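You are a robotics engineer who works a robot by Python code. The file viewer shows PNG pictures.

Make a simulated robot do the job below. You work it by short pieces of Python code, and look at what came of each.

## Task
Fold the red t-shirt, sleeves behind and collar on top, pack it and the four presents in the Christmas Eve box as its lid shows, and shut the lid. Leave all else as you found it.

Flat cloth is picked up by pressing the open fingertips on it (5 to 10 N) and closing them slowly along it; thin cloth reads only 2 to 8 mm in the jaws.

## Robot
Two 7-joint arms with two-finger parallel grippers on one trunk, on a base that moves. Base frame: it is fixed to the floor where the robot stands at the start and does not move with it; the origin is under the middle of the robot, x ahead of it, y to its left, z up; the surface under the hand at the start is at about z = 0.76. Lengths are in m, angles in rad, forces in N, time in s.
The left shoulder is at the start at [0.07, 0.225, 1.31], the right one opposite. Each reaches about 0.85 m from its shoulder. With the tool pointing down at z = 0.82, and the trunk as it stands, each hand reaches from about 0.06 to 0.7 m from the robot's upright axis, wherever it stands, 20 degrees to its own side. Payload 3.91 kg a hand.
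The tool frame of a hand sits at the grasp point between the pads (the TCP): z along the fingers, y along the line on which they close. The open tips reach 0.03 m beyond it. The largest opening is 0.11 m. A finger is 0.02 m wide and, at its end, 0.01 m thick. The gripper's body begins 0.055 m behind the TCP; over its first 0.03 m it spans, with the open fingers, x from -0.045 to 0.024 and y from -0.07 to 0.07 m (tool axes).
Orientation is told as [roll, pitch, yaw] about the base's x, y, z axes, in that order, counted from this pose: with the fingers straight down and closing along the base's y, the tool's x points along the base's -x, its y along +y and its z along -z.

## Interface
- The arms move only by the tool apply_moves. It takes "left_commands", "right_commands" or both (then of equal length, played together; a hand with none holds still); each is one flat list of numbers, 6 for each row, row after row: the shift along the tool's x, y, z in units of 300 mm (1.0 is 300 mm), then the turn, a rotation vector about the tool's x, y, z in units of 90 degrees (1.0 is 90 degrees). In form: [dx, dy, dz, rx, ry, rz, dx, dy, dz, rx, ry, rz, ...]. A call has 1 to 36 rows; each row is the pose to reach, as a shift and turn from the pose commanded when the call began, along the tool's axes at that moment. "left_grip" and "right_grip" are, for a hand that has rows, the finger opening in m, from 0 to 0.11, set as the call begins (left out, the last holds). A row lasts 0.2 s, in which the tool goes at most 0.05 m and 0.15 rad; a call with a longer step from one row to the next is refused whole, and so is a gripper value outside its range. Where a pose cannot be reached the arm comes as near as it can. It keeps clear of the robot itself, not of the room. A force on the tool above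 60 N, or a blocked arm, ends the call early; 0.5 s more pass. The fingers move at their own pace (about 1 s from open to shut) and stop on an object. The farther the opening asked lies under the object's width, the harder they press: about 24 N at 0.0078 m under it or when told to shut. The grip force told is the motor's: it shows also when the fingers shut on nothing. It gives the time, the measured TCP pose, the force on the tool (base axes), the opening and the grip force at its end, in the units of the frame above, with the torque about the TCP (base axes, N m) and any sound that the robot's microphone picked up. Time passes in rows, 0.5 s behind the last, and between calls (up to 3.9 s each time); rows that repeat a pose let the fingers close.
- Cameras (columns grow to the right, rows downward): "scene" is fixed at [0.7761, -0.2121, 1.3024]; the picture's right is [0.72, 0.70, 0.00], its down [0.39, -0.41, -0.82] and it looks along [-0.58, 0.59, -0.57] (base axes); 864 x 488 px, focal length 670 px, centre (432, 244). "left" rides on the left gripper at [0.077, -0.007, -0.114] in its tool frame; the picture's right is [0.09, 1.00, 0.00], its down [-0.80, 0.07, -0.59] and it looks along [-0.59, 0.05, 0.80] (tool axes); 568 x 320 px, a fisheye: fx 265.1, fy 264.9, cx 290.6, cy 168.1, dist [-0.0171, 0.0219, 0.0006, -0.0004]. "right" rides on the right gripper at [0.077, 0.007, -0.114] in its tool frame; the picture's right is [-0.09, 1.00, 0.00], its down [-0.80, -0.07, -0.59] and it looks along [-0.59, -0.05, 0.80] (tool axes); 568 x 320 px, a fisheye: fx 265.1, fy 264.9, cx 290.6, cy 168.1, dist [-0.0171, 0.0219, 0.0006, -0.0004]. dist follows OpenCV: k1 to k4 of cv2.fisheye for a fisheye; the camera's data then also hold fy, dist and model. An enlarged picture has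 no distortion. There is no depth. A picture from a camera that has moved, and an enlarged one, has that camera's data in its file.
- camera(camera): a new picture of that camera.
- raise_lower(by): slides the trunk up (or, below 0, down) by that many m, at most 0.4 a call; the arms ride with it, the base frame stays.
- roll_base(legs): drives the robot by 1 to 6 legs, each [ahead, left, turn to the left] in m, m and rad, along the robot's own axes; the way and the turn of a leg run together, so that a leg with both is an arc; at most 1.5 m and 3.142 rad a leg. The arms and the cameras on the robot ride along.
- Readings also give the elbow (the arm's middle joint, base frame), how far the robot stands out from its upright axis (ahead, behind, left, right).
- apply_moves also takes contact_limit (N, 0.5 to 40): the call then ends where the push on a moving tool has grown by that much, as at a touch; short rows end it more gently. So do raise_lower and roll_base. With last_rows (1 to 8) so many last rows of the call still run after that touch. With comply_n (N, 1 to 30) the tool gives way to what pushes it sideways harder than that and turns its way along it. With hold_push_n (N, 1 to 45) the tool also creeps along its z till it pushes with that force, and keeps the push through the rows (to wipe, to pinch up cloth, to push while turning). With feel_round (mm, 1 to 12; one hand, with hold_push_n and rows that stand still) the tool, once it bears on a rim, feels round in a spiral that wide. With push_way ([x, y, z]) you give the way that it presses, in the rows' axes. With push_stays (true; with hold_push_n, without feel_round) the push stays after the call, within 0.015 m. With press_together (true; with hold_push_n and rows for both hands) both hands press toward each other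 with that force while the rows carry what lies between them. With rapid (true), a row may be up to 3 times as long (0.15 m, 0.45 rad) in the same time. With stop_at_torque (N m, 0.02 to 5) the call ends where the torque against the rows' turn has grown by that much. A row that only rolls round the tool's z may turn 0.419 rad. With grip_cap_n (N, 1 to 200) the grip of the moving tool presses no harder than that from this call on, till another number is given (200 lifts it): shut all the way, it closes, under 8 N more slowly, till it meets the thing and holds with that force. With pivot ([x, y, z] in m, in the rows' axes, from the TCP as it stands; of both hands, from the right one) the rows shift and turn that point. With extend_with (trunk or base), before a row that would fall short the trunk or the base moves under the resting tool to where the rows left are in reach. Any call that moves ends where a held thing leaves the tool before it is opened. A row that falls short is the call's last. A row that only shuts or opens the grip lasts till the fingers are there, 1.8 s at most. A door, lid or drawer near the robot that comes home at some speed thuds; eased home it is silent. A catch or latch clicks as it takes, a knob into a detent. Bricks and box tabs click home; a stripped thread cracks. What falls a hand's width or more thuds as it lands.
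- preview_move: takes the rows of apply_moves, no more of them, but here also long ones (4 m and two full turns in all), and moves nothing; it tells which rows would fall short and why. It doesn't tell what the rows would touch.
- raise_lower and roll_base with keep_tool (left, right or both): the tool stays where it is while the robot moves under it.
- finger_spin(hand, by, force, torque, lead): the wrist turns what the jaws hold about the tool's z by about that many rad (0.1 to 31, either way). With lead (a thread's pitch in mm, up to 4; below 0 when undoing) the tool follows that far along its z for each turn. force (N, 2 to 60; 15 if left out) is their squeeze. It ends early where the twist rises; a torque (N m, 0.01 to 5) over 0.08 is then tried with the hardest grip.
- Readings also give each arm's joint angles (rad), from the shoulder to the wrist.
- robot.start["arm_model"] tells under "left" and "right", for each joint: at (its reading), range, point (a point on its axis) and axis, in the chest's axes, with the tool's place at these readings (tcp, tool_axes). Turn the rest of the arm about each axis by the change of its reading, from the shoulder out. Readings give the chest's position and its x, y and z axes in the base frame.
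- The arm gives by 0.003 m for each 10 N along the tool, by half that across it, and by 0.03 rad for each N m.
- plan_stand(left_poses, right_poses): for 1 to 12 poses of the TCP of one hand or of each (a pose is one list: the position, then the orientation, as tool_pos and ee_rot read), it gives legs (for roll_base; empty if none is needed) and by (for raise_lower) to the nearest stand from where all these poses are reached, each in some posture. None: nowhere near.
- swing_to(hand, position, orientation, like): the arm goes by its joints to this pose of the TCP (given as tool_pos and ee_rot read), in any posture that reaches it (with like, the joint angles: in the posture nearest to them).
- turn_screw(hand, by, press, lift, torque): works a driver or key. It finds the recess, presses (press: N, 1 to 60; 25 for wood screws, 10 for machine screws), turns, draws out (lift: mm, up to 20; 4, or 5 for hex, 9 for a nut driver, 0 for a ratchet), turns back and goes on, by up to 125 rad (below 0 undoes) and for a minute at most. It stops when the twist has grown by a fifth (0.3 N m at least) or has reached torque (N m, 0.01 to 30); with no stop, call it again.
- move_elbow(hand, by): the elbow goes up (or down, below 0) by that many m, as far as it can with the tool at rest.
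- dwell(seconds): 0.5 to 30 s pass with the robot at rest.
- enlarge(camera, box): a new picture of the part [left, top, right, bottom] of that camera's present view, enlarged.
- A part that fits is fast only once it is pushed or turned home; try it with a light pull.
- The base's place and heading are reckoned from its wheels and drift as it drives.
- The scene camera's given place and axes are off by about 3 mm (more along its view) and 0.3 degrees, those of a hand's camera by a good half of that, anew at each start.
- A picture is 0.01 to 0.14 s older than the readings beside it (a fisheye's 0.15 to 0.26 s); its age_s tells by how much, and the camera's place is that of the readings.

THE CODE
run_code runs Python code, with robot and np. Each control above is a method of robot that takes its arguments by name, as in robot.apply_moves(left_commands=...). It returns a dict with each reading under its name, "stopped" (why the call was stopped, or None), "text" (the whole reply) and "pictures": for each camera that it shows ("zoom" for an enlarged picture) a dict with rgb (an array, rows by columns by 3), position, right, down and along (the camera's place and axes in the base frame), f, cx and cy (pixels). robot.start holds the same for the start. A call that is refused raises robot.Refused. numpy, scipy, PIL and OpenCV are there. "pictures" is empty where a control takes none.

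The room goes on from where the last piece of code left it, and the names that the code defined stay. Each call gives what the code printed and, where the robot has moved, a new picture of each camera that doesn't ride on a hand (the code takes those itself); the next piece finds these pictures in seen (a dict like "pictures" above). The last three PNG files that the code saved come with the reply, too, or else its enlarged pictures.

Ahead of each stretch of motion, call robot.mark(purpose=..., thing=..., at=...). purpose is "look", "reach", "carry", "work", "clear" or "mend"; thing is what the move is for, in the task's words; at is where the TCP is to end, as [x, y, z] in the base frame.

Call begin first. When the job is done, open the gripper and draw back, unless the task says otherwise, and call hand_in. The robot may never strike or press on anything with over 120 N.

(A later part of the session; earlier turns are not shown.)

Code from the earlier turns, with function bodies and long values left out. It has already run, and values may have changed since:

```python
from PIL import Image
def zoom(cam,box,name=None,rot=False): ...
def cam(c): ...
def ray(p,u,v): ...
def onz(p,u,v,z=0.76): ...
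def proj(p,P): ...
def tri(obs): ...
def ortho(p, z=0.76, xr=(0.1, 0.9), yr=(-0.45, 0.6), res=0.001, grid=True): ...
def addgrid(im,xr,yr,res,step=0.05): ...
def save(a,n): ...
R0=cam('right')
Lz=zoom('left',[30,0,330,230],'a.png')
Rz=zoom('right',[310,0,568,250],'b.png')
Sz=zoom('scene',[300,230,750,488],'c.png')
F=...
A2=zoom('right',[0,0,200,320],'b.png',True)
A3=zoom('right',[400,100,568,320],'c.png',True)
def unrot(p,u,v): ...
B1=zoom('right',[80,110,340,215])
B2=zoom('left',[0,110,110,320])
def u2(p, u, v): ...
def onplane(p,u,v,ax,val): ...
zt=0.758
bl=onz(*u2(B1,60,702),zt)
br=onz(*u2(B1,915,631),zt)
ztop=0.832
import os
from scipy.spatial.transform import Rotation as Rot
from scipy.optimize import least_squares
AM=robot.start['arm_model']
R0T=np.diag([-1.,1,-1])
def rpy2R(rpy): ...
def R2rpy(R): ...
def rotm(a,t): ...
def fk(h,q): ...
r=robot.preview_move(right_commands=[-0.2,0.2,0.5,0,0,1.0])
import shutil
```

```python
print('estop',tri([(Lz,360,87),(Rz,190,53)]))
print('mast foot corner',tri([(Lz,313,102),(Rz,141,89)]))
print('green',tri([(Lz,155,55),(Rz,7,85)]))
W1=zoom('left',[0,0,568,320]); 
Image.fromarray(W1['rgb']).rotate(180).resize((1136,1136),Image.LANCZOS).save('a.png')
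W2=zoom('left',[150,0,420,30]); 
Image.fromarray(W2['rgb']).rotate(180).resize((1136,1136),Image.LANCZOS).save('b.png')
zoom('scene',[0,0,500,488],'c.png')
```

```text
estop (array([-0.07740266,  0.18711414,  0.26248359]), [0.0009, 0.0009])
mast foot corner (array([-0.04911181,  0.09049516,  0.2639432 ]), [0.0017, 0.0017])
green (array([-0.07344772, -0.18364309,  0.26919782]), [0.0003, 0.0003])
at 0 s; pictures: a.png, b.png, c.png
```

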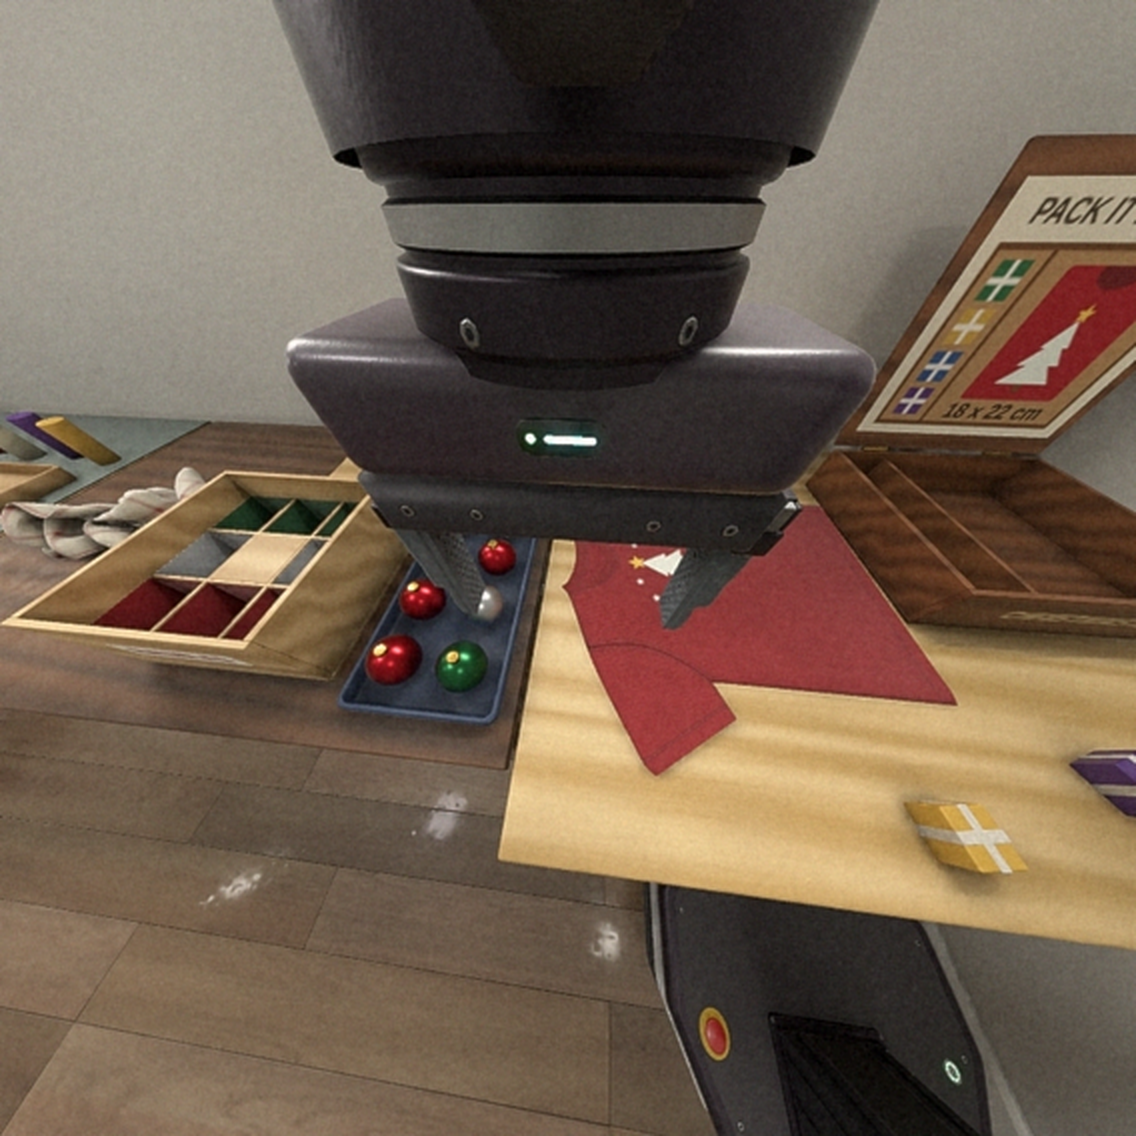

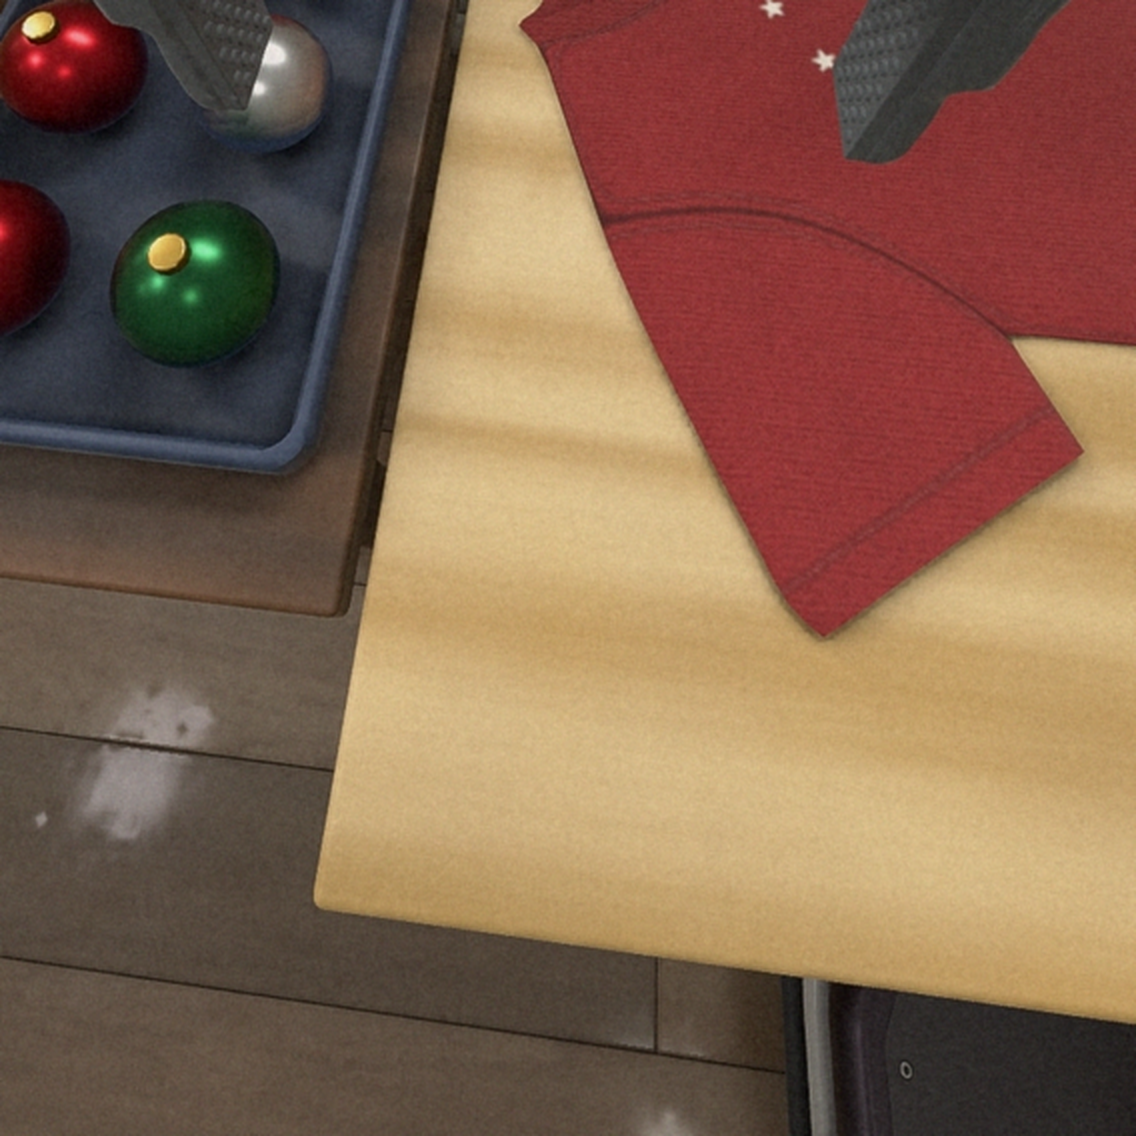

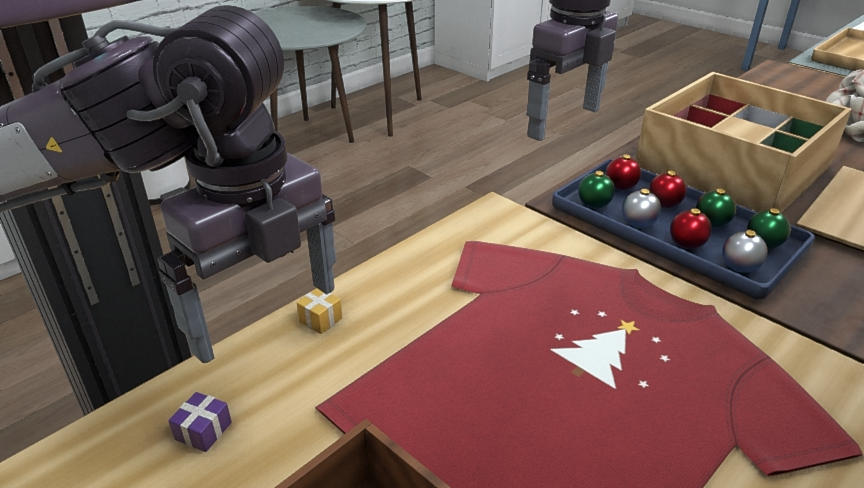

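```python
def ori(yaw=0,tx=0,ty=0):
    # yaw (deg) about z; then fingers lean toward +x by tx, toward +y by ty (deg)
    return rotm([1,0,0],np.radians(ty))@rotm([0,1,0],-np.radians(tx))@rotm([0,0,1],np.radians(yaw))@R0T
def chestT(b): # b=(x,y,heading deg,dz)
    return np.array([b[0]+0.003,b[1]+0.003,1.31+b[3]]),rotm([0,0,1],np.radians(b[2]))
def ik(h,P,R,b,q0,q3=None,iters=60,w=None):
    c,Rc=chestT(b); P=Rc.T@(np.asarray(P)-c); R=Rc.T@R
    lo,hi=np.array(AM[h]['range']).T; q=np.clip(np.array(q0,float),lo,hi)
    if q3 is not None: q[2]=q3
    for _ in range(iters):
        p,Rq,pts,axs=fk(h,q)
        e=np.r_[P-p,0.3*Rot.from_matrix(R@Rq.T).as_rotvec()]
        if np.linalg.norm(e)<1e-4: break
        J=np.vstack([np.cross(axs,p-pts).T,0.3*axs.T])
        if q3 is not None: J[:,2]=0
        for k in range(3):
            dq=J.T@np.linalg.solve(J@J.T+1e-4*np.eye(6),e)
            bad=((q<=lo+1e-6)&(dq<0))|((q>=hi-1e-6)&(dq>0))
            if not bad.any(): break
            J[:,bad]=0
        dq*=min(1,0.4/max(np.abs(dq).max(),1e-9))
        q=np.clip(q+dq,lo,hi)
    p,Rq,pts,axs=fk(h,q)
    err=np.linalg.norm(np.r_[P-p,0.3*Rot.from_matrix(R@Rq.T).as_rotvec()])
    return q,err,pts@Rc.T+c
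def family(h,P,R,b,n=14,seed=0):
    rng=np.random.default_rng(seed); lo,hi=np.array(AM[h]['range']).T; out=[]
    for i in range(n):
        q0=np.array([rng.uniform(0,1.5),rng.uniform(0,1.8),rng.uniform(-1.5,0.3),rng.uniform(0.8,2),0,rng.uniform(-1.5,0),rng.uniform(-2,2)])
        q,e,pts=ik(h,P,R,b,q0)
        if e<1e-3: out.append((np.minimum(q-lo,hi-q).min(),q,pts))
    out.sort(key=lambda t:-t[0]); return out
def show(h,P,R,b,k=2):
    f=family(h,P,R,b)
    print(h,np.round(P,2),'n',len(f))
    for m,q,pts in f[:k]: print('    m %.2f'%m,q.round(2),'elb',pts[3].round(2))
b=(0.07,0.12,0,-0.10)
for h,y,yw in (('right',0.06,90),('left',0.45,-90)):
    for P,t in (([0.4335,y,0.79],0),([0.31,y,1.15],0),([0.33,y,1.15],30),([0.67,y,0.80],0)):
        show(h,P,ori(yw,t),b)
```

```text
right [0.43 0.06 0.79] n 12
    m 0.41 [ 1.56  0.34 -2.11  1.87 -1.05 -0.16  1.49] elb [ 0.43 -0.19  1.2 ]
    m 0.16 [ 0.02  0.2  -0.74  1.92  0.6  -1.85 -1.4 ] elb [ 0.16 -0.15  0.91]
right [0.31 0.06 1.15] n 3
    m 0.12 [ 2.55  0.56 -1.57  2.39 -1.2   0.93  2.02] elb [ 0.29 -0.25  1.43]
    m 0.08 [ 2.38  0.53 -1.41  2.38 -1.38  0.89  1.99] elb [ 0.32 -0.24  1.41]
right [0.33 0.06 1.15] n 0
right [0.67 0.06 0.8 ] n 12
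    m 0.30 [ 0.86 -0.1  -0.22  0.67 -1.17 -1.46 -0.19] elb [ 0.38 -0.07  1.03]
    m 0.25 [ 1.41 -0.03 -1.96  0.64 -1.21  0.21  0.73] elb [ 0.43 -0.08  1.16]
left [0.43 0.45 0.79] n 14
    m 0.34 [ 1.3   1.26 -1.82  1.94 -1.12 -0.25  0.63] elb [0.24 0.63 1.18]
    m 0.23 [ 0.89  1.27 -1.34  1.92 -1.23 -0.32  0.58] elb [0.23 0.63 1.15]
left [0.31 0.45 1.15] n 9
    m 0.02 [ 0.65  2.33  0.01  2.5  -1.44  0.96  0.73] elb [0.03 0.56 1.39]
    m 0.01 [ 0.65  2.34  0.01  2.5  -1.43  0.96  0.73] elb [0.03 0.56 1.39]
left [0.33 0.45 1.15] n 0
left [0.67 0.45 0.8 ] n 12
    m 0.39 [ 1.5   0.52 -2.11  0.86 -1.08  0.31  0.44] elb [0.41 0.48 1.18]
    m 0.34 [ 0.62  0.13  0.29  1.01 -0.69 -1.67 -1.19] elb [0.33 0.39 0.98]
at 0 s; pictures: none, as the robot has not moved
```

```python
def pose(P,R): return [float(v) for v in list(P)+list(R2rpy(R))]
Lp=[pose([0.6135,0.447,0.79],ori(-90)),pose([0.72,0.46,1.16],ori(-90,30)),pose([0.37,0.46,0.80],ori(-90,30)),pose([0.70,0.39,0.79],ori(-90))]
Rp=[pose([0.6135,0.06,0.79],ori(90)),pose([0.72,0.075,1.16],ori(90,30)),pose([0.37,0.075,0.80],ori(90,30)),pose([0.62,0.075,0.79],ori(90))]
print(robot.plan_stand(left_poses=Lp,right_poses=Rp)['text'])
for b in [(0.07,0.12,0,-0.08),(0.10,0.13,0,-0.05)]:
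    print('BASE',b)
    for h,PP in (('right',Rp),('left',Lp)):
        for p in PP: show(h,p[:3],rpy2R(p[3:]),b,k=2)
```

```text
legs: [[0.225, 0.075, 0.0]]
by: 0.0
BASE (0.07, 0.12, 0, -0.08)
right [0.61 0.06 0.79] n 12
    m 0.29 [ 1.37  0.15 -1.89  1.01 -1.18  0.01  0.89] elb [ 0.43 -0.13  1.16]
    m 0.27 [ 0.41 -0.14 -0.38  1.23  0.34 -1.67 -1.51] elb [ 0.28 -0.06  0.97]
right [0.72 0.08 1.16] n 12
    m 0.11 [ 0.96 -0.16 -0.33  1.43 -0.01 -1.9  -1.2 ] elb [ 0.39 -0.05  1.08]
    m 0.11 [ 0.97 -0.15 -0.35  1.43  0.05 -1.9  -1.24] elb [ 0.39 -0.05  1.08]
right [0.37 0.08 0.8 ] n 13
    m 0.40 [ 0.68  0.57 -1.97  2.12  0.99 -1.5  -0.66] elb [ 0.3  -0.25  1.02]
    m 0.37 [ 0.5   0.63 -1.44  2.14 -0.77 -1.49  0.66] elb [ 0.26 -0.27  1.01]
right [0.62 0.08 0.79] n 13
    m 0.29 [ 1.36  0.09 -1.89  0.93 -1.18  0.03  0.88] elb [ 0.43 -0.11  1.16]
    m 0.25 [ 0.45 -0.16 -0.26  1.17 -0.29 -1.65 -0.98] elb [ 0.29 -0.05  0.97]
left [0.61 0.45 0.79] n 12
    m 0.43 [ 1.46  0.71 -2.04  1.17 -1.04  0.13  0.52] elb [0.38 0.53 1.2 ]
    m 0.32 [ 0.35  0.07  0.21  1.33 -0.05 -1.69 -1.74] elb [0.26 0.37 0.96]
left [0.72 0.46 1.16] n 14
    m 0.24 [-0.91  2.32  1.03  1.36 -1.16  0.18  0.56] elb [0.32 0.55 1.36]
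    m 0.08 [ 0.93  0.06  0.29  1.52 -0.16 -1.93 -1.7 ] elb [0.39 0.37 1.07]
left [0.37 0.46 0.8 ] n 13
    m 0.28 [-0.67 -0.09  0.63  2.23 -0.94 -0.86 -1.1 ] elb [-0.03  0.33  0.99]
    m 0.28 [-0.68 -0.08  0.63  2.23 -0.94 -0.86 -1.09] elb [-0.04  0.33  0.99]
left [0.7  0.39 0.79] n 12
    m 0.50 [ 0.71  0.11  0.08  0.79 -0.55 -1.51 -1.16] elb [0.35 0.38 1.02]
    m 0.48 [ 0.69  0.09  0.09  0.84 -0.38 -1.53 -1.31] elb [0.35 0.37 1.01]
BASE (0.1, 0.13, 0, -0.05)
right [0.61 0.06 0.79] n 14
    m 0.34 [ 1.31  0.22 -1.9   1.13 -1.12 -0.07  0.93] elb [ 0.46 -0.14  1.18]
    m 0.30 [ 0.32 -0.1  -0.22  1.28 -0.55 -1.62 -0.79] elb [ 0.28 -0.06  0.98]
right [0.72 0.08 1.16] n 12
    m 0.08 [ 0.83 -0.11 -0.38  1.6   0.05 -1.93 -1.22] elb [ 0.4  -0.06  1.07]
    m 0.08 [ 0.82 -0.13 -0.34  1.6  -0.05 -1.93 -1.16] elb [ 0.4  -0.05  1.07]
right [0.37 0.08 0.8 ] n 13
    m 0.41 [ 0.77  0.59 -2.14  2.11  0.76 -1.45 -0.29] elb [ 0.34 -0.25  1.07]
    m 0.40 [ 0.74  0.55 -2.16  2.08  0.98 -1.45 -0.48] elb [ 0.34 -0.24  1.06]
right [0.62 0.08 0.79] n 14
    m 0.34 [ 1.31  0.16 -1.9   1.06 -1.13 -0.05  0.93] elb [ 0.46 -0.13  1.18]
    m 0.29 [ 0.4  -0.11 -0.21  1.17 -0.8  -1.59 -0.53] elb [ 0.3  -0.06  0.99]
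left [0.61 0.45 0.79] n 12
    m 0.49 [ 1.4   0.75 -2.03  1.26 -0.98  0.05  0.56] elb [0.4  0.55 1.21]
    m 0.38 [ 0.35  0.08  0.38  1.24 -1.05 -1.63 -0.9 ] elb [0.29 0.39 0.99]
left [0.72 0.46 1.16] n 14
    m 0.12 [-0.58  2.45  0.46  1.63 -0.75  0.31  0.87] elb [0.31 0.54 1.45]
    m 0.08 [ 1.85  0.98 -1.55  1.5  -1.38 -0.12  0.51] elb [0.35 0.59 1.31]
left [0.37 0.46 0.8 ] n 13
    m 0.29 [-0.44  1.59 -0.88  2.22  0.32 -0.61 -0.18] elb [0.18 0.66 1.25]
    m 0.29 [-0.13  1.59 -1.17  2.22  0.32 -0.61 -0.18] elb [0.18 0.66 1.25]
left [0.7  0.39 0.79] n 12
    m 0.51 [ 0.59  0.1   0.08  0.9  -0.61 -1.49 -1.09] elb [0.35 0.39 1.02]
    m 0.50 [ 0.58  0.1   0.08  0.92 -0.56 -1.5  -1.14] elb [0.35 0.39 1.02]
at 0 s; pictures: scene
```

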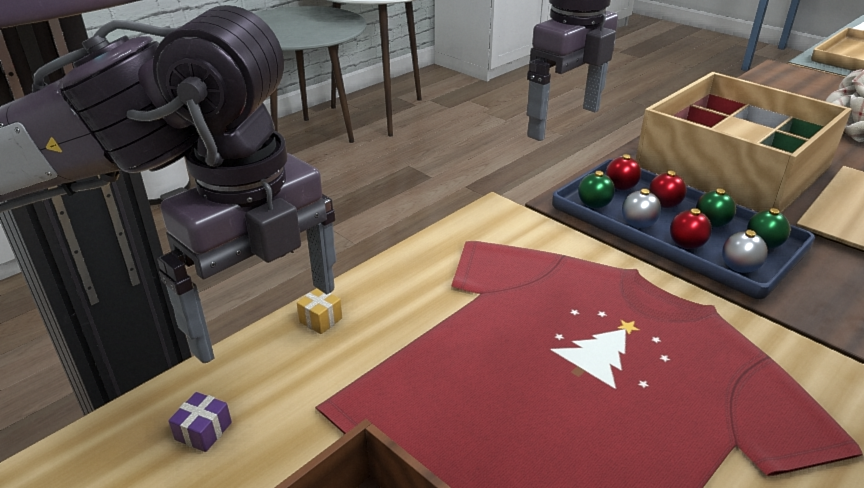

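```python
from scipy.interpolate import PchipInterpolator, CubicSpline
from scipy.spatial.transform import Slerp
# refine scene camera against hand-camera points
Xs=[tri(v[:2])[0] for v in F.values()]; us=[v[2][1:] for v in F.values()]
def corr(p,x):
    q=dict(p); R=Rot.from_rotvec(x[3:]).as_matrix()
    q['position']=np.array(p['position'])+x[:3]
    for k in('right','down','along'): q[k]=R@np.array(p[k])
    return q
sol=least_squares(lambda x: np.r_[((proj(corr(Sz,x),np.array(Xs))-np.array(us))/3).ravel(),x[:3]/0.005,x[3:]/0.005],np.zeros(6))
SC=sol.x; print(SC.round(4),(sol.fun[:-6]*3).round(1))
def scene(): return corr(cam('scene'),SC)
ST=dict(robot.start)
def upd(r,quiet=False):
    for k,v in r.items():
        if k!='pictures': ST[k]=v
    ST['pics']=r.get('pictures')
    if not quiet:
        print('t',r.get('time'),'stopped',r.get('stopped'))
        for h in('left','right'):
            print(' ',h,r[h+'_tool_pos'],r[h+'_ee_rot'],'F',r[h+'_force'],'open',r[h+'_opening'],r[h+'_grip_force'],'\n      q',r[h+'_joint angles'],'elb',r[h+'_elbow'])
        known=('time','left_','right_','trunk','robot x','stands','chest')
        for ln in r['text'].split('\n'):
            if not ln.startswith(known): print('  >>',ln)
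    return r
def cur(h): return np.array(ST[h+'_tool_pos'],float),rpy2R(ST[h+'_ee_rot'])
def torows(h,poses):
    p0,R0_=cur(h); out=[]
    for P,R in poses:
        out+=list(R0_.T@(np.asarray(P)-p0)/0.3)+list(Rot.from_matrix(R0_.T@R).as_rotvec()/(np.pi/2))
    return [float(v) for v in out]
def plan(ways,v=0.18,w=0.55,ease=2,n=None,start=None):
    # ways: {hand:[(P,R),...]} same count of waypoints; smooth, common timing
    W={h:[(start[h] if start else cur(h))]+[(np.asarray(P,float),R) for P,R in ws] for h,ws in ways.items()}
    m=len(next(iter(W.values())))
    def cost(a,b): return max(np.linalg.norm(a[0]-b[0])/v,Rot.from_matrix(a[1].T@b[1]).magnitude()/w,1e-3)
    T=np.r_[0,np.cumsum([max(cost(W[h][i],W[h][i+1]) for h in W) for i in range(m-1)])]
    fs={h:(PchipInterpolator(T,np.array([p for p,_ in W[h]])),Slerp(T,Rot.from_matrix([R for _,R in W[h]]))) for h in W}
    tt=np.linspace(0,T[-1],400); c=np.zeros(399)
    for h in W:
        P=fs[h][0](tt); R=fs[h][1](tt)
        c=np.maximum(c,np.maximum(np.linalg.norm(np.diff(P,axis=0),axis=1)/v,(R[:-1].inv()*R[1:]).magnitude()/w))
    C=np.r_[0,np.cumsum(c+1e-9)]
    N=n or max(2,int(np.ceil(C[-1]/0.2+ease)))
    wt=np.array([min(1,(i+1)/(ease+1),(N-i)/(ease+1)) for i in range(N)])
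    ts=np.clip(np.interp(np.cumsum(wt)/wt.sum()*C[-1],C,tt),0,T[-1])
    return {h:[(fs[h][0](t),fs[h][1](t).as_matrix()) for t in ts] for h in W}
def args(pl): return {h+'_commands':torows(h,ps) for h,ps in pl.items()}
def prev(pl):
    r=robot.preview_move(**args(pl)); print('preview rows',len(next(iter(pl.values()))),':',r['text']); return r
def go(pl,**kw): return upd(robot.apply_moves(**args(pl),**kw))
def still(hands,n=3,**kw): return upd(robot.apply_moves(**{h+'_commands':[0.0]*6*n for h in hands},**kw))
robot.mark(purpose='reach',thing='red t-shirt',at=[0.6135,0.06,0.81])
r=upd(robot.roll_base(legs=[[0.11,0.12,0.0]]))
print(r['robot x, y, heading'],r['chest position'],r['stands out'])
```

```text
[ 0.0046 -0.0014 -0.0057 -0.0005 -0.0008  0.005 ] [-1.7 -1.9 -1.7 -3.4  0.1 -4.   1.9 -1.2 -1.   3.1 -1.1  1.3  4.7  5.2
 -1.9  1.2]
t 2.0 stopped None
  left [0.4539, 0.5913, 0.9699] [-0.003, 0.004, -0.002] F [1.1, 2.2, -1.1] open 0.1102 0.2 
      q [-0.073, 1.808, -0.375, 1.927, -1.072, 0.072, 1.908] elb [0.204, 0.639, 1.372]
  right [0.4847, 0.1164, 0.9541] [-0.004, 0.005, -0.002] F [0.7, 0.3, -0.2] open 0.1102 0.1 
      q [0.068, -0.017, -0.653, 1.941, 0.065, -2.007, 0.592] elb [0.215, -0.087, 1.012]
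[0.1077, 0.1189, -0.004] [0.1129, 0.1243, 1.3102] [0.43, 0.26, 0.59, 0.29]
at 2 s; pictures: scene
```

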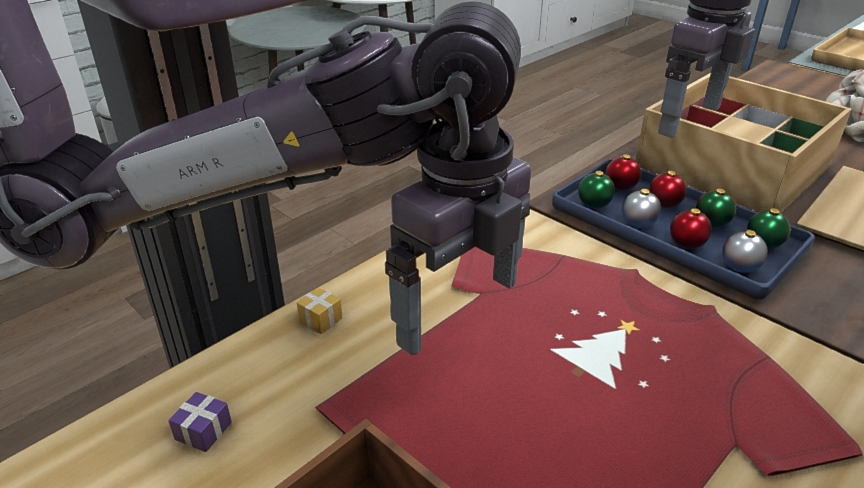

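```python
def wide(h,box=(0,0,568,320)): return zoom(h,list(box))
Lw=wide('left');Rw=wide('right');L1=cam('left');R1=cam('right')
xr=(0.2,0.85);yr=(-0.35,0.6)
save(ortho(R1,z=0.761,xr=xr,yr=yr),'a.png'); save(ortho(L1,z=0.761,xr=xr,yr=yr),'b.png'); save(ortho(scene(),z=0.761,xr=xr,yr=yr),'c.png')
pl=plan({'left':[([0.58,0.48,0.92],ori(-60)),([0.6135,0.447,0.82],ori(-90))],'right':[([0.59,0.08,0.91],ori(60)),([0.6135,0.062,0.82],ori(90))]})
prev(pl)
```

```text
preview rows 17 : right hand would fall short: row 2, 3, 4, 5, 6, 7, 8, 9, 10, 11, 12, 13, 14, 15, 16, 17 (row 2: the arm would meet the robot's body; short by 0.008 m and 0.07 rad; another posture of the arm reaches the last pose; with extend_with the robot looks for a place from which the rows are in reach)
at 2 s; pictures: scene, a.png, b.png, c.png
```

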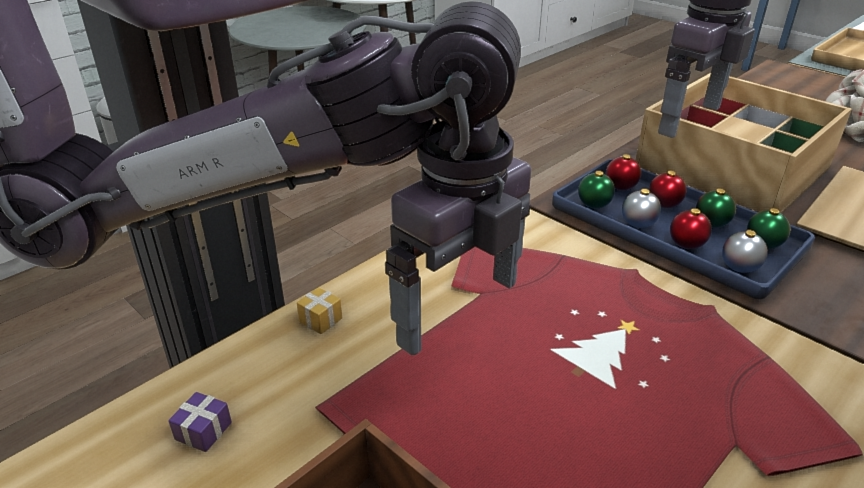

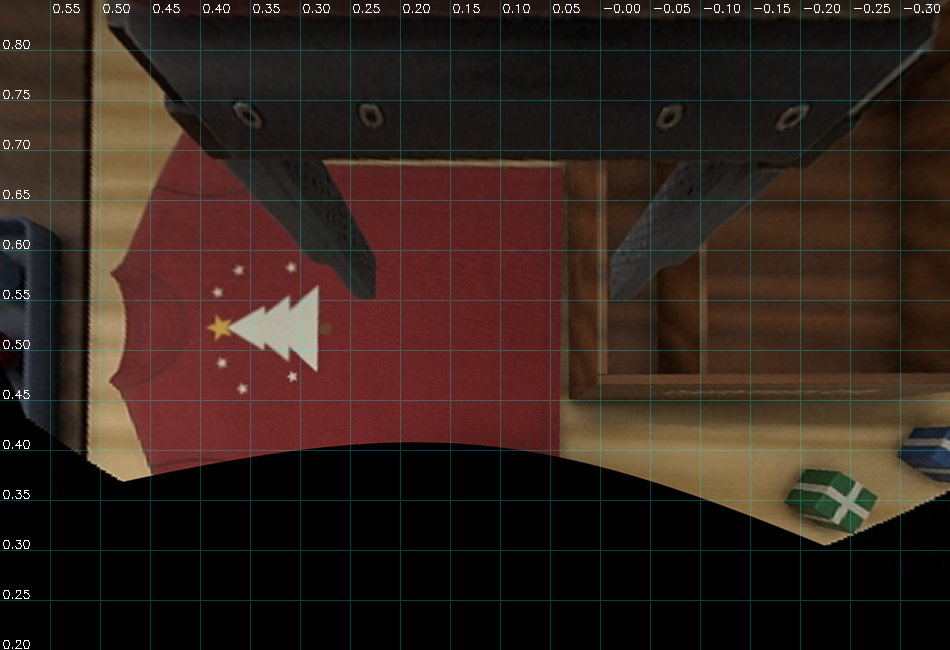

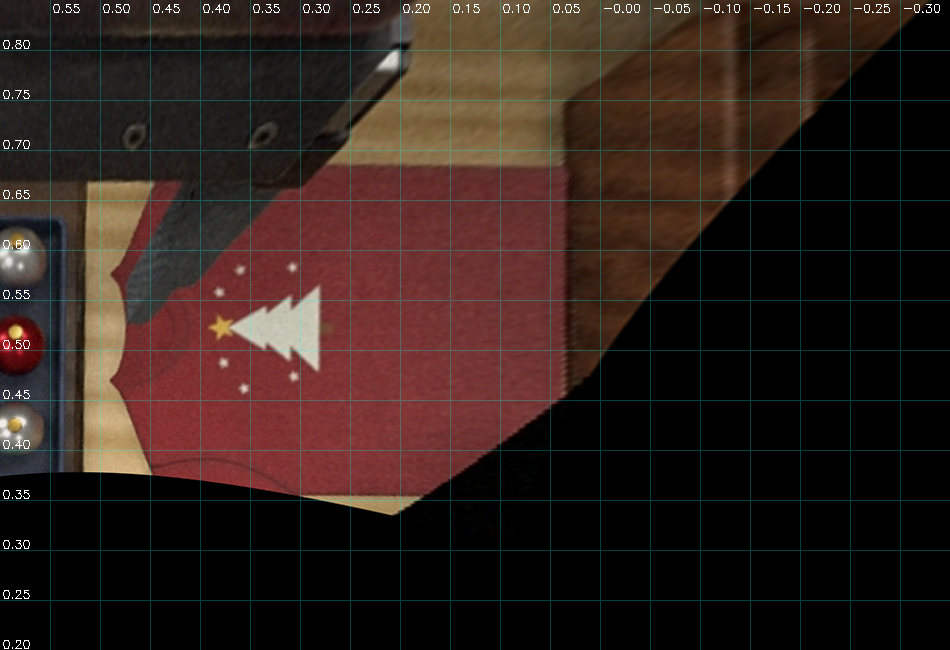

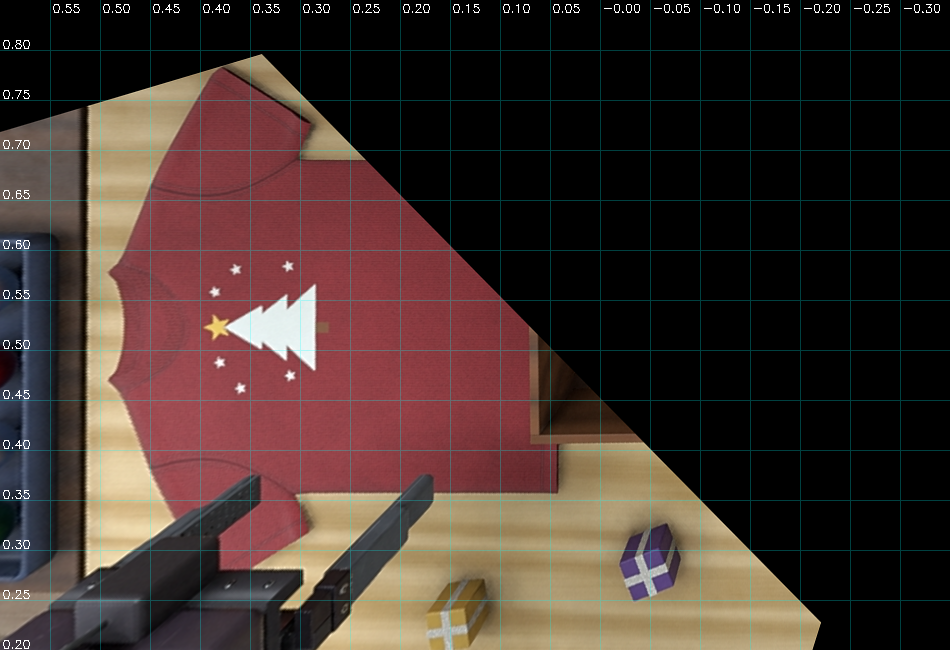

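```python
def sweep(h,P,R,b,q0):
    out=[]
    for q3 in np.arange(-2.5,0.6,0.3):
        best=None
        for qq in (q0,[0.8,0.8,q3,1.5,-1.0,-0.5,q0[6]],[0.5,0.4,q3,1.5,0.0,-1.5,-0.5]):
            q,e,pts=ik(h,P,R,b,qq,q3=q3)
            if e<1e-3 and not any(np.abs(q-o[0]).max()<0.05 for o in out): out.append((q,pts))
    print(h,np.round(P,3))
    for q,pts in out: print('   ',q.round(2),'elb',pts[3].round(2))
b=(0.11,0.121,0,-0.04)
q0=[1.3,0.3,-1.9,1.1,-1.1,0,0.9]
sweep('right',[0.611,0.06,0.79],ori(90),b,q0)
sweep('right',[0.73,0.075,1.16],ori(90),b,q0)
sweep('right',[0.55,0.075,0.98],ori(90,10),b,q0)
sweep('right',[0.39,0.075,0.80],ori(90,25),b,q0)
```

```text
right [0.611 0.06  0.79 ]
    [ 1.6   0.01 -2.5   1.27 -0.67  0.27  1.37] elb [ 0.48 -0.09  1.26]
    [ 1.45  0.14 -2.2   1.21 -0.93  0.1   1.14] elb [ 0.48 -0.13  1.22]
    [ 1.29  0.21 -1.9   1.15 -1.11 -0.1   0.96] elb [ 0.46 -0.15  1.18]
    [ 1.13  0.25 -1.6   1.1  -1.25 -0.31  0.81] elb [ 0.45 -0.16  1.14]
    [ 0.97  0.24 -1.3   1.05 -1.35 -0.55  0.67] elb [ 0.43 -0.16  1.11]
    [ 0.82  0.2  -1.    1.02 -1.42 -0.8   0.54] elb [ 0.41 -0.15  1.08]
    [ 0.69  0.12 -0.7   1.   -1.46 -1.07  0.4 ] elb [ 0.38 -0.13  1.05]
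    [ 0.56  0.01 -0.4   1.02 -1.42 -1.35  0.19] elb [ 0.35 -0.1   1.03]
    [ 0.26 -0.1  -0.4   1.32  0.27 -1.61 -1.42] elb [ 0.28 -0.07  0.99]
right [0.73  0.075 1.16 ]
    [ 2.12 -0.2  -2.5   0.78 -1.23  1.1   0.89] elb [ 0.44 -0.03  1.41]
right [0.55  0.075 0.98 ]
    [ 2.3  -0.01 -2.5   1.97 -0.55  0.23  1.82] elb [ 0.41 -0.09  1.46]
    [ 2.04  0.24 -2.2   1.93 -0.96  0.09  1.62] elb [ 0.45 -0.16  1.39]
    [ 1.78  0.37 -1.9   1.89 -1.26 -0.07  1.5 ] elb [ 0.46 -0.2   1.32]
right [0.39  0.075 0.8  ]
    [ 1.54 -0.23 -2.5   2.03 -1.   -0.74  2.25] elb [ 0.47 -0.02  1.25]
    [ 1.24  0.15 -2.2   2.   -1.24 -0.99  1.93] elb [ 0.46 -0.13  1.16]
    [ 0.95  0.36 -1.9   1.98 -1.34 -1.18  1.65] elb [ 0.41 -0.19  1.1 ]
    [ 0.65  0.52 -1.6   2.   -1.18 -1.35  1.19] elb [ 0.34 -0.23  1.05]
    [ 0.48  0.68 -1.6   2.08 -0.18 -1.41  0.2 ] elb [ 0.29 -0.28  1.05]
at 2 s; pictures: none, as the robot has not moved
```

```python
def ikn(h,P,R,b,q0,qn=None,steps=25):
    # IK with null-space push to the middle of the ranges and a small elbow-out wish
    lo,hi=np.array(AM[h]['range']).T.copy(); lo[1]=0.0
    c,Rc=chestT(b); Pl=Rc.T@(np.asarray(P)-c); Rl=Rc.T@R
    def f(q):
        p,Rq,pts,_=fk(h,q)
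        m=np.minimum(q-lo,hi-q)
        return np.r_[(Pl-p)*300,Rot.from_matrix(Rl@Rq.T).as_rotvec()*60,np.maximum(0,0.45-m)*1.5,(q-q0)*0.15]
    s=least_squares(f,np.array(q0,float),max_nfev=steps); q=s.x
    p,Rq,pts,_=fk(h,q); m=np.minimum(q-lo,hi-q)
    return q,np.linalg.norm(Pl-p),m,pts@Rc.T+c
def track(h,poses,b,q0,verbose=True):
    q=np.array(q0,float); worst=9
    for P,R in poses:
        q,e,m,pts=ikn(h,P,R,b,q); worst=min(worst,m.min())
        if verbose: print('  ',h[0],np.round(P,2),'e%.3f'%e,'m%.2f j%d'%(m.min(),m.argmin()+1),q.round(2),'elb',pts[3].round(2))
    return q
for dz in (0.0,0.06):
    b=(0.11,0.121,0,dz); print('dz',dz)
    for h,y,yw,q0 in (('right',0.07,90,[1.3,0.3,-1.9,1.1,-1.1,0,0.9]),('left',0.455,-90,[1.4,0.75,-2,1.2,-1,0,0.5])):
        ps=[([0.611,y,0.79],ori(yw)),([0.63,y,0.97],ori(yw)),([0.72,y,1.15],ori(yw,0)),([0.62,y,1.07],ori(yw,0)),([0.5,y,0.94],ori(yw,5)),([0.37,y,0.80],ori(yw,25))]
        track(h,ps,b,q0)
```

```text
dz 0.0
   r [0.61 0.07 0.79] e0.000 m0.15 j2 [ 1.15  0.15 -1.8   0.97 -1.1  -0.19  0.82] elb [ 0.45 -0.13  1.18]
   r [0.63 0.07 0.97] e0.000 m0.20 j2 [ 1.73  0.2  -2.09  1.39 -1.12  0.24  1.2 ] elb [ 0.47 -0.15  1.35]
   r [0.72 0.07 1.15] e0.000 m-0.07 j2 [ 2.06 -0.07 -2.33  0.93 -1.22  0.86  0.97] elb [ 0.45 -0.07  1.44]
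   r [0.62 0.07 1.07] e0.000 m0.21 j2 [ 2.02  0.21 -2.14  1.54 -1.12  0.46  1.31] elb [ 0.45 -0.15  1.43]
   r [0.5  0.07 0.94] e0.000 m0.32 j2 [ 1.7   0.32 -2.09  1.92 -1.08 -0.12  1.56] elb [ 0.47 -0.18  1.34]
   r [0.37 0.07 0.8 ] e0.000 m0.42 j2 [ 0.89  0.42 -2.    1.94 -0.92 -1.25  1.3 ] elb [ 0.39 -0.21  1.13]
   l [0.61 0.46 0.79] e0.000 m0.55 j3 [ 1.27  0.73 -2.01  1.16 -0.89  0.04  0.49] elb [0.4  0.53 1.23]
   l [0.63 0.46 0.97] e0.000 m0.32 j5 [ 1.79  0.85 -2.18  1.48 -1.14  0.19  0.62] elb [0.39 0.56 1.35]
   l [0.72 0.46 1.15] e0.000 m0.11 j5 [ 2.08  0.48 -2.38  1.   -1.36  0.68  0.4 ] elb [0.42 0.47 1.43]
   l [0.62 0.46 1.07] e0.000 m0.19 j5 [ 2.1   0.88 -2.28  1.6  -1.28  0.32  0.66] elb [0.36 0.57 1.4 ]
   l [0.5  0.46 0.94] e0.000 m0.37 j5 [ 1.73  1.29 -2.14  2.02 -1.1  -0.19  0.68] elb [0.28 0.63 1.32]
   l [0.37 0.46 0.8 ] e0.000 m0.44 j4 [ 0.8   1.45 -2.12  2.08  0.23 -0.6  -0.07] elb [0.21 0.64 1.27]
dz 0.06
   r [0.61 0.07 0.79] e0.000 m0.06 j2 [ 0.86  0.06 -1.32  0.64 -1.05 -0.54  0.34] elb [ 0.41 -0.1   1.18]
   r [0.63 0.07 0.97] e0.000 m0.21 j2 [ 1.47  0.21 -1.9   1.23 -1.21  0.02  1.04] elb [ 0.47 -0.15  1.33]
   r [0.72 0.07 1.15] e0.000 m-0.03 j2 [ 1.93 -0.03 -2.25  0.94 -1.21  0.69  0.97] elb [ 0.46 -0.08  1.46]
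   r [0.62 0.07 1.07] e0.000 m0.21 j2 [ 1.86  0.21 -2.12  1.49 -1.11  0.32  1.28] elb [ 0.47 -0.15  1.45]
   r [0.5  0.07 0.94] e0.000 m0.33 j2 [ 1.49  0.33 -2.06  1.79 -1.08 -0.27  1.44] elb [ 0.47 -0.18  1.34]
   r [0.37 0.07 0.8 ] e0.000 m0.42 j2 [ 0.83  0.42 -2.14  1.77 -0.36 -1.2   0.85] elb [ 0.38 -0.21  1.17]
   l [0.61 0.46 0.79] e0.000 m0.54 j3 [ 1.13  0.6  -2.03  0.92 -0.79  0.1   0.45] elb [0.41 0.5  1.25]
   l [0.63 0.46 0.97] e0.000 m0.41 j5 [ 1.62  0.82 -2.13  1.38 -1.06  0.13  0.59] elb [0.4  0.55 1.37]
   l [0.72 0.46 1.15] e0.000 m0.18 j5 [ 1.96  0.53 -2.31  1.03 -1.28  0.56  0.45] elb [0.43 0.49 1.46]
   l [0.62 0.46 1.07] e0.000 m0.27 j5 [ 1.92  0.89 -2.22  1.57 -1.2   0.22  0.65] elb [0.37 0.57 1.43]
   l [0.5  0.46 0.94] e0.000 m0.45 j3 [ 1.52  1.21 -2.12  1.9  -0.94 -0.25  0.62] elb [0.3  0.62 1.36]
   l [0.37 0.46 0.8 ] e0.000 m0.44 j3 [ 0.7   1.26 -2.12  1.86  0.32 -0.57 -0.01] elb [0.24 0.63 1.28]
at 2 s; pictures: none, as the robot has not moved
```

```python
B=(0.110,0.121,-0.2,0.0)
Pt=np.array([0.595,0.085,0.925]);Rt=ori(80)
qt,e,m,pts=ikn('right',Pt,Rt,B,[1.5,0.25,-2.0,1.35,-1.1,0.05,1.1]); print(qt.round(2),e)
qs=np.array(ST['right_joint angles']); c,Rc=chestT(B)
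for s in np.linspace(0,1,9):
    p,R,pts,_=fk('right',qs+(qt-qs)*s); print((Rc@p+c).round(3),'z',R[:,2].round(2),'elb',(Rc@pts[3]+c).round(2))
```

```text
[ 1.61  0.19 -2.04  1.43 -1.12  0.1   1.42] 2.1503589510154766e-05
[0.483 0.115 0.957] z [ 0.  0. -1.] elb [ 0.22 -0.09  1.01]
[0.54  0.184 0.992] z [ 0.36  0.08 -0.93] elb [ 0.27 -0.09  1.02]
[0.562 0.257 1.023] z [ 0.56  0.25 -0.79] elb [ 0.32 -0.1   1.04]
[0.555 0.317 1.033] z [ 0.59  0.44 -0.67] elb [ 0.37 -0.1   1.07]
[0.537 0.347 1.013] z [ 0.5   0.57 -0.65] elb [ 0.41 -0.11  1.11]
[0.526 0.335 0.972] z [ 0.35  0.59 -0.73] elb [ 0.44 -0.12  1.16]
[0.534 0.281 0.929] z [ 0.21  0.47 -0.86] elb [ 0.46 -0.13  1.21]
[0.561 0.192 0.909] z [ 0.1   0.25 -0.96] elb [ 0.47 -0.14  1.26]
[0.595 0.085 0.925] z [ 0.  0. -1.] elb [ 0.48 -0.15  1.31]
at 2 s; pictures: none, as the robot has not moved
```

```python
robot.mark(purpose='reach',thing='red t-shirt',at=[0.611,0.06,0.80])
try:
    r=upd(robot.swing_to(hand='right',position=[float(v) for v in Pt],orientation=[float(v) for v in R2rpy(Rt)],like=[float(v) for v in qt]))
    print(r['chest position'])
except robot.Refused as e: print('refused',e)
```

```text
t 5.7 stopped None
  left [0.454, 0.5909, 0.9698] [-0.002, 0.004, -0.002] F [0.6, -0.1, 0.1] open 0.1102 0.0 
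      q [-0.073, 1.81, -0.382, 1.925, -1.063, 0.072, 1.908] elb [0.204, 0.639, 1.373]
  right [0.5957, 0.0859, 0.9241] [0.0, 0.002, 1.398] F [3.1, -0.1, -1.0] open 0.1102 0.0 
      q [1.58, 0.215, -1.997, 1.438, -1.148, 0.059, 1.407] elb [0.475, -0.151, 1.306]
[0.1137, 0.1233, 1.3112]
at 6 s; pictures: scene
```

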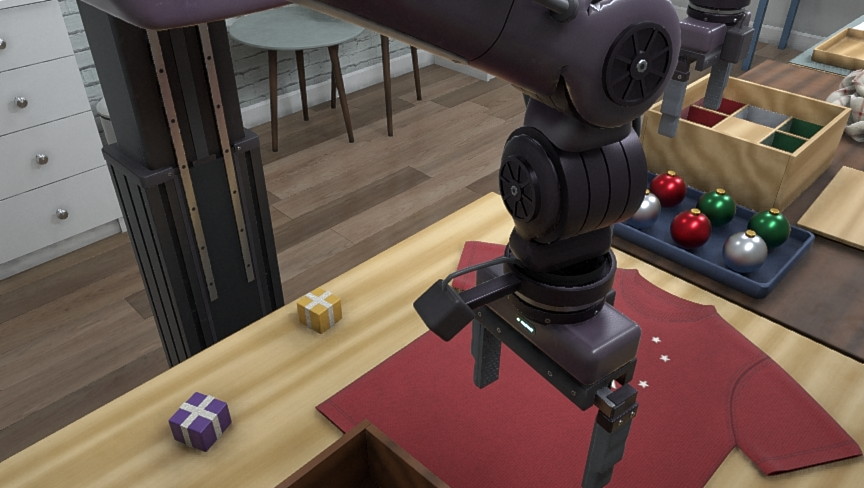

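```python
XF=0.611; YL=0.445; YR=0.059
full={'left':[([0.58,0.48,0.90],ori(-60)),([XF,YL,0.80],ori(-90))],'right':[([0.606,0.068,0.87],ori(87)),([XF,YR,0.80],ori(90))]}
pl=plan(full,w=0.62)
prev(pl)
tst={h:pl[h]+[([x,y+dy,z],ori(yw,t)) for x,dy,z,t in [(0.62,0,0.96,0),(0.72,0.015,1.15,0),(0.62,0.015,1.07,0),(0.5,0.015,0.94,5),(0.37,0.015,0.80,25)]] for h,y,yw in(('left',YL,-90),('right',YR,90))}
r=prev(tst)
```

```text
preview rows 15 : every row is in reach
preview rows 20 : every row is in reach
at 6 s; pictures: scene
```

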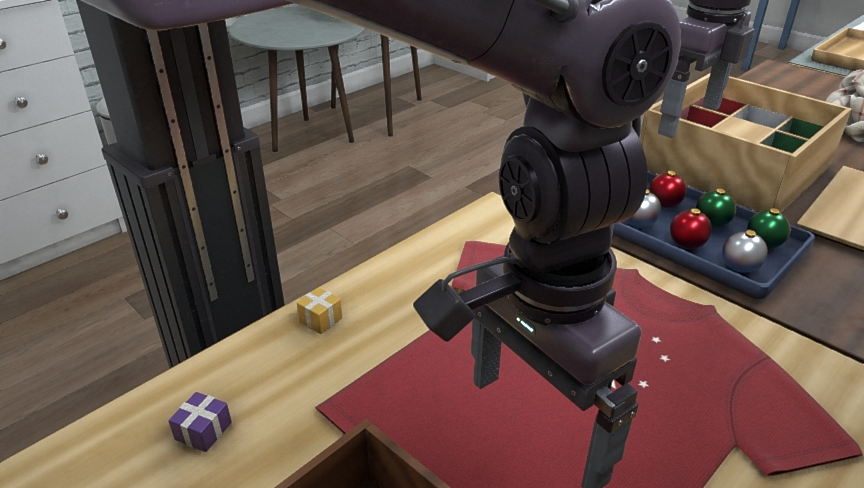

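```python
r=go(pl,left_grip=0.05,right_grip=0.05)
def handpics(z=0.761):
    out={}
    for h,n in(('left','a.png'),('right','b.png')):
        p=cam(h); out[h]=p
        Image.fromarray(p['rgb']).rotate(180).resize((1136,640),Image.LANCZOS).save(n)
    return out
H=handpics()
a=ortho(H['left'],z=0.761,xr=(0.52,0.72),yr=(0.35,0.55),res=0.0004); b_=ortho(H['right'],z=0.761,xr=(0.52,0.72),yr=(-0.04,0.16),res=0.0004)
save(np.hstack([a[:499],b_[:499]]),'c.png')
```

```text
t 11.5 stopped None
  left [0.6099, 0.444, 0.8017] [0.002, 0.0, -1.573] F [1.3, 1.8, -0.7] open 0.05 0.1 
      q [1.045, 0.806, -1.55, 1.197, -1.093, -0.201, 0.339] elb [0.372, 0.548, 1.199]
  right [0.6102, 0.0581, 0.8009] [0.0, -0.005, 1.567] F [0.4, 0.6, 1.9] open 0.0497 0.0 
      q [1.361, 0.14, -2.152, 1.14, -0.923, 0.045, 1.08] elb [0.469, -0.131, 1.237]
  >> left joints allow a turn about the tool's z of: [3.84, -2.967]
  >> right joints allow a turn about the tool's z of: [4.538, -4.363]
at 12 s; pictures: scene, a.png, b.png, c.png
```

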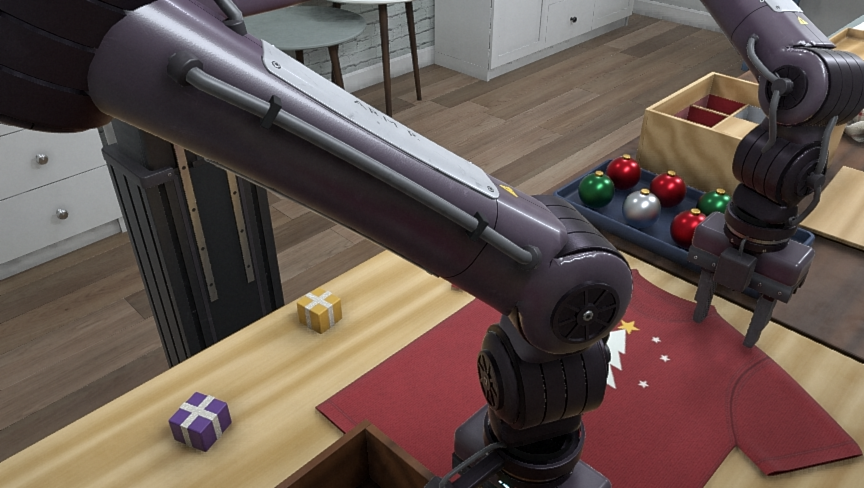

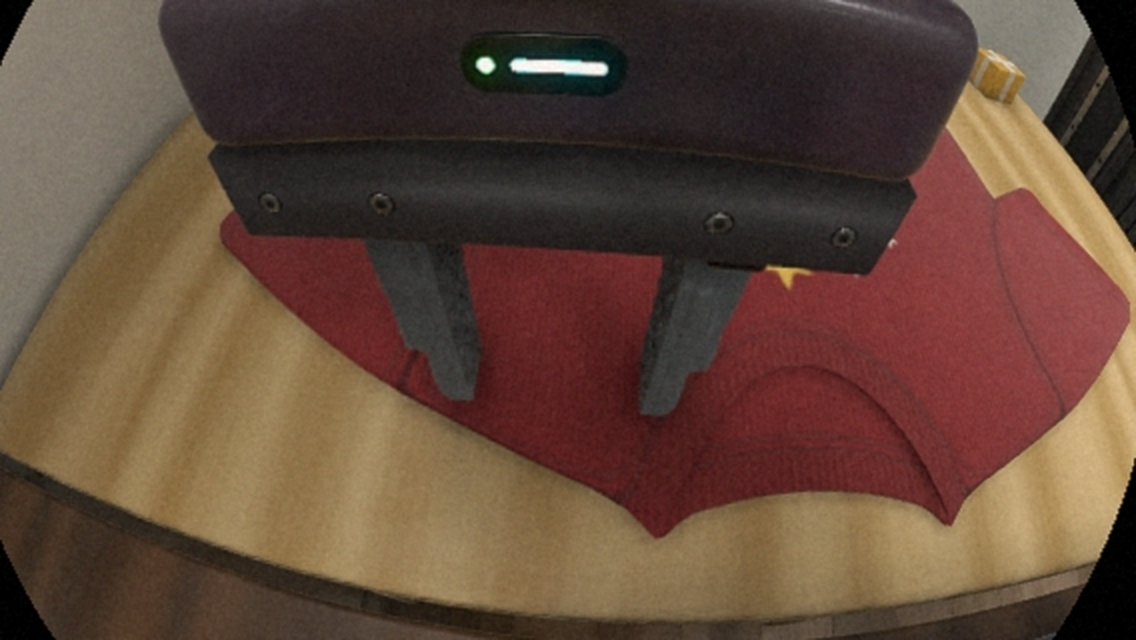

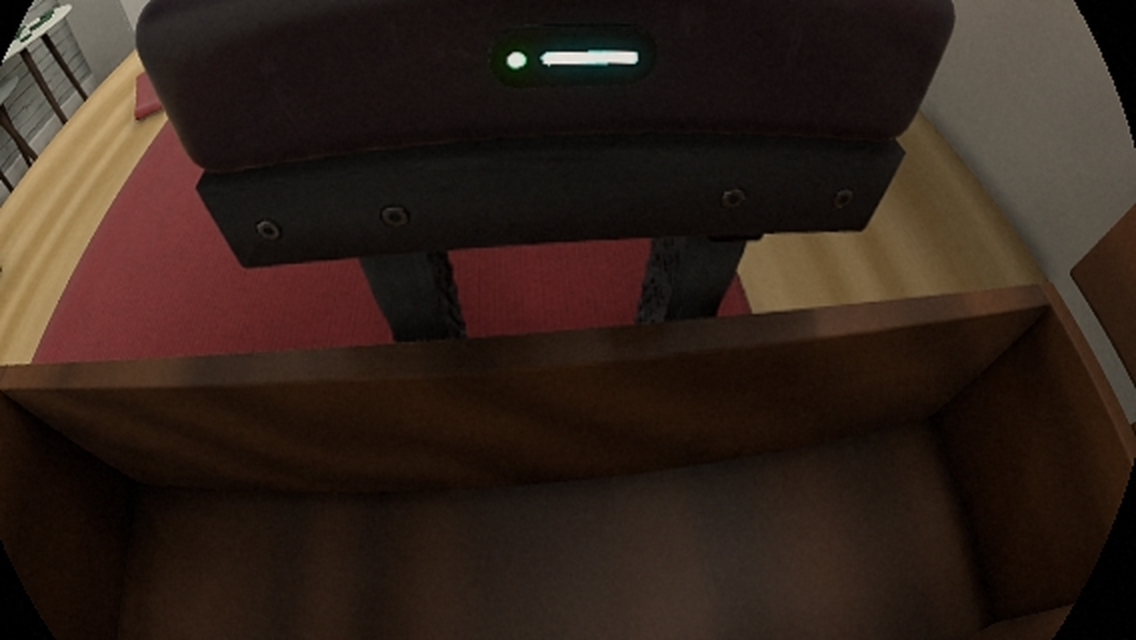

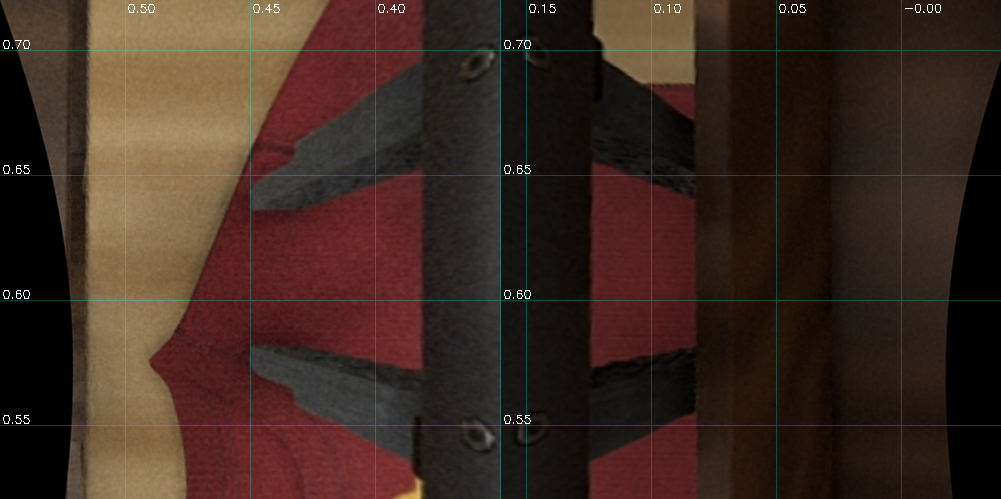

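```python
robot.mark(purpose='reach',thing='red t-shirt',at=[0.611,0.058,0.789])
d=[[0,0,0.004/0.3,0,0,0],[0,0,0.008/0.3,0,0,0]]+[[0,0,0.008/0.3,0,0,0]]*3
rows=[v for r_ in d for v in r_]
r=upd(robot.apply_moves(left_commands=rows,right_commands=rows,hold_push_n=8))
```

```text
t 12.7 stopped None
  left [0.6093, 0.4444, 0.7922] [-0.002, 0.0, -1.573] F [-0.8, -1.8, 7.2] open 0.05 0.1 
      q [1.031, 0.782, -1.555, 1.15, -1.075, -0.192, 0.318] elb [0.375, 0.542, 1.194]
  right [0.6097, 0.0582, 0.7935] [-0.002, -0.003, 1.566] F [0.5, -1.0, 7.4] open 0.0497 0.0 
      q [1.34, 0.124, -2.157, 1.103, -0.915, 0.049, 1.068] elb [0.467, -0.126, 1.231]
  >> left joints allow a turn about the tool's z of: [3.84, -6.109]
  >> right joints allow a turn about the tool's z of: [4.538, -4.363]
at 13 s; pictures: scene
```

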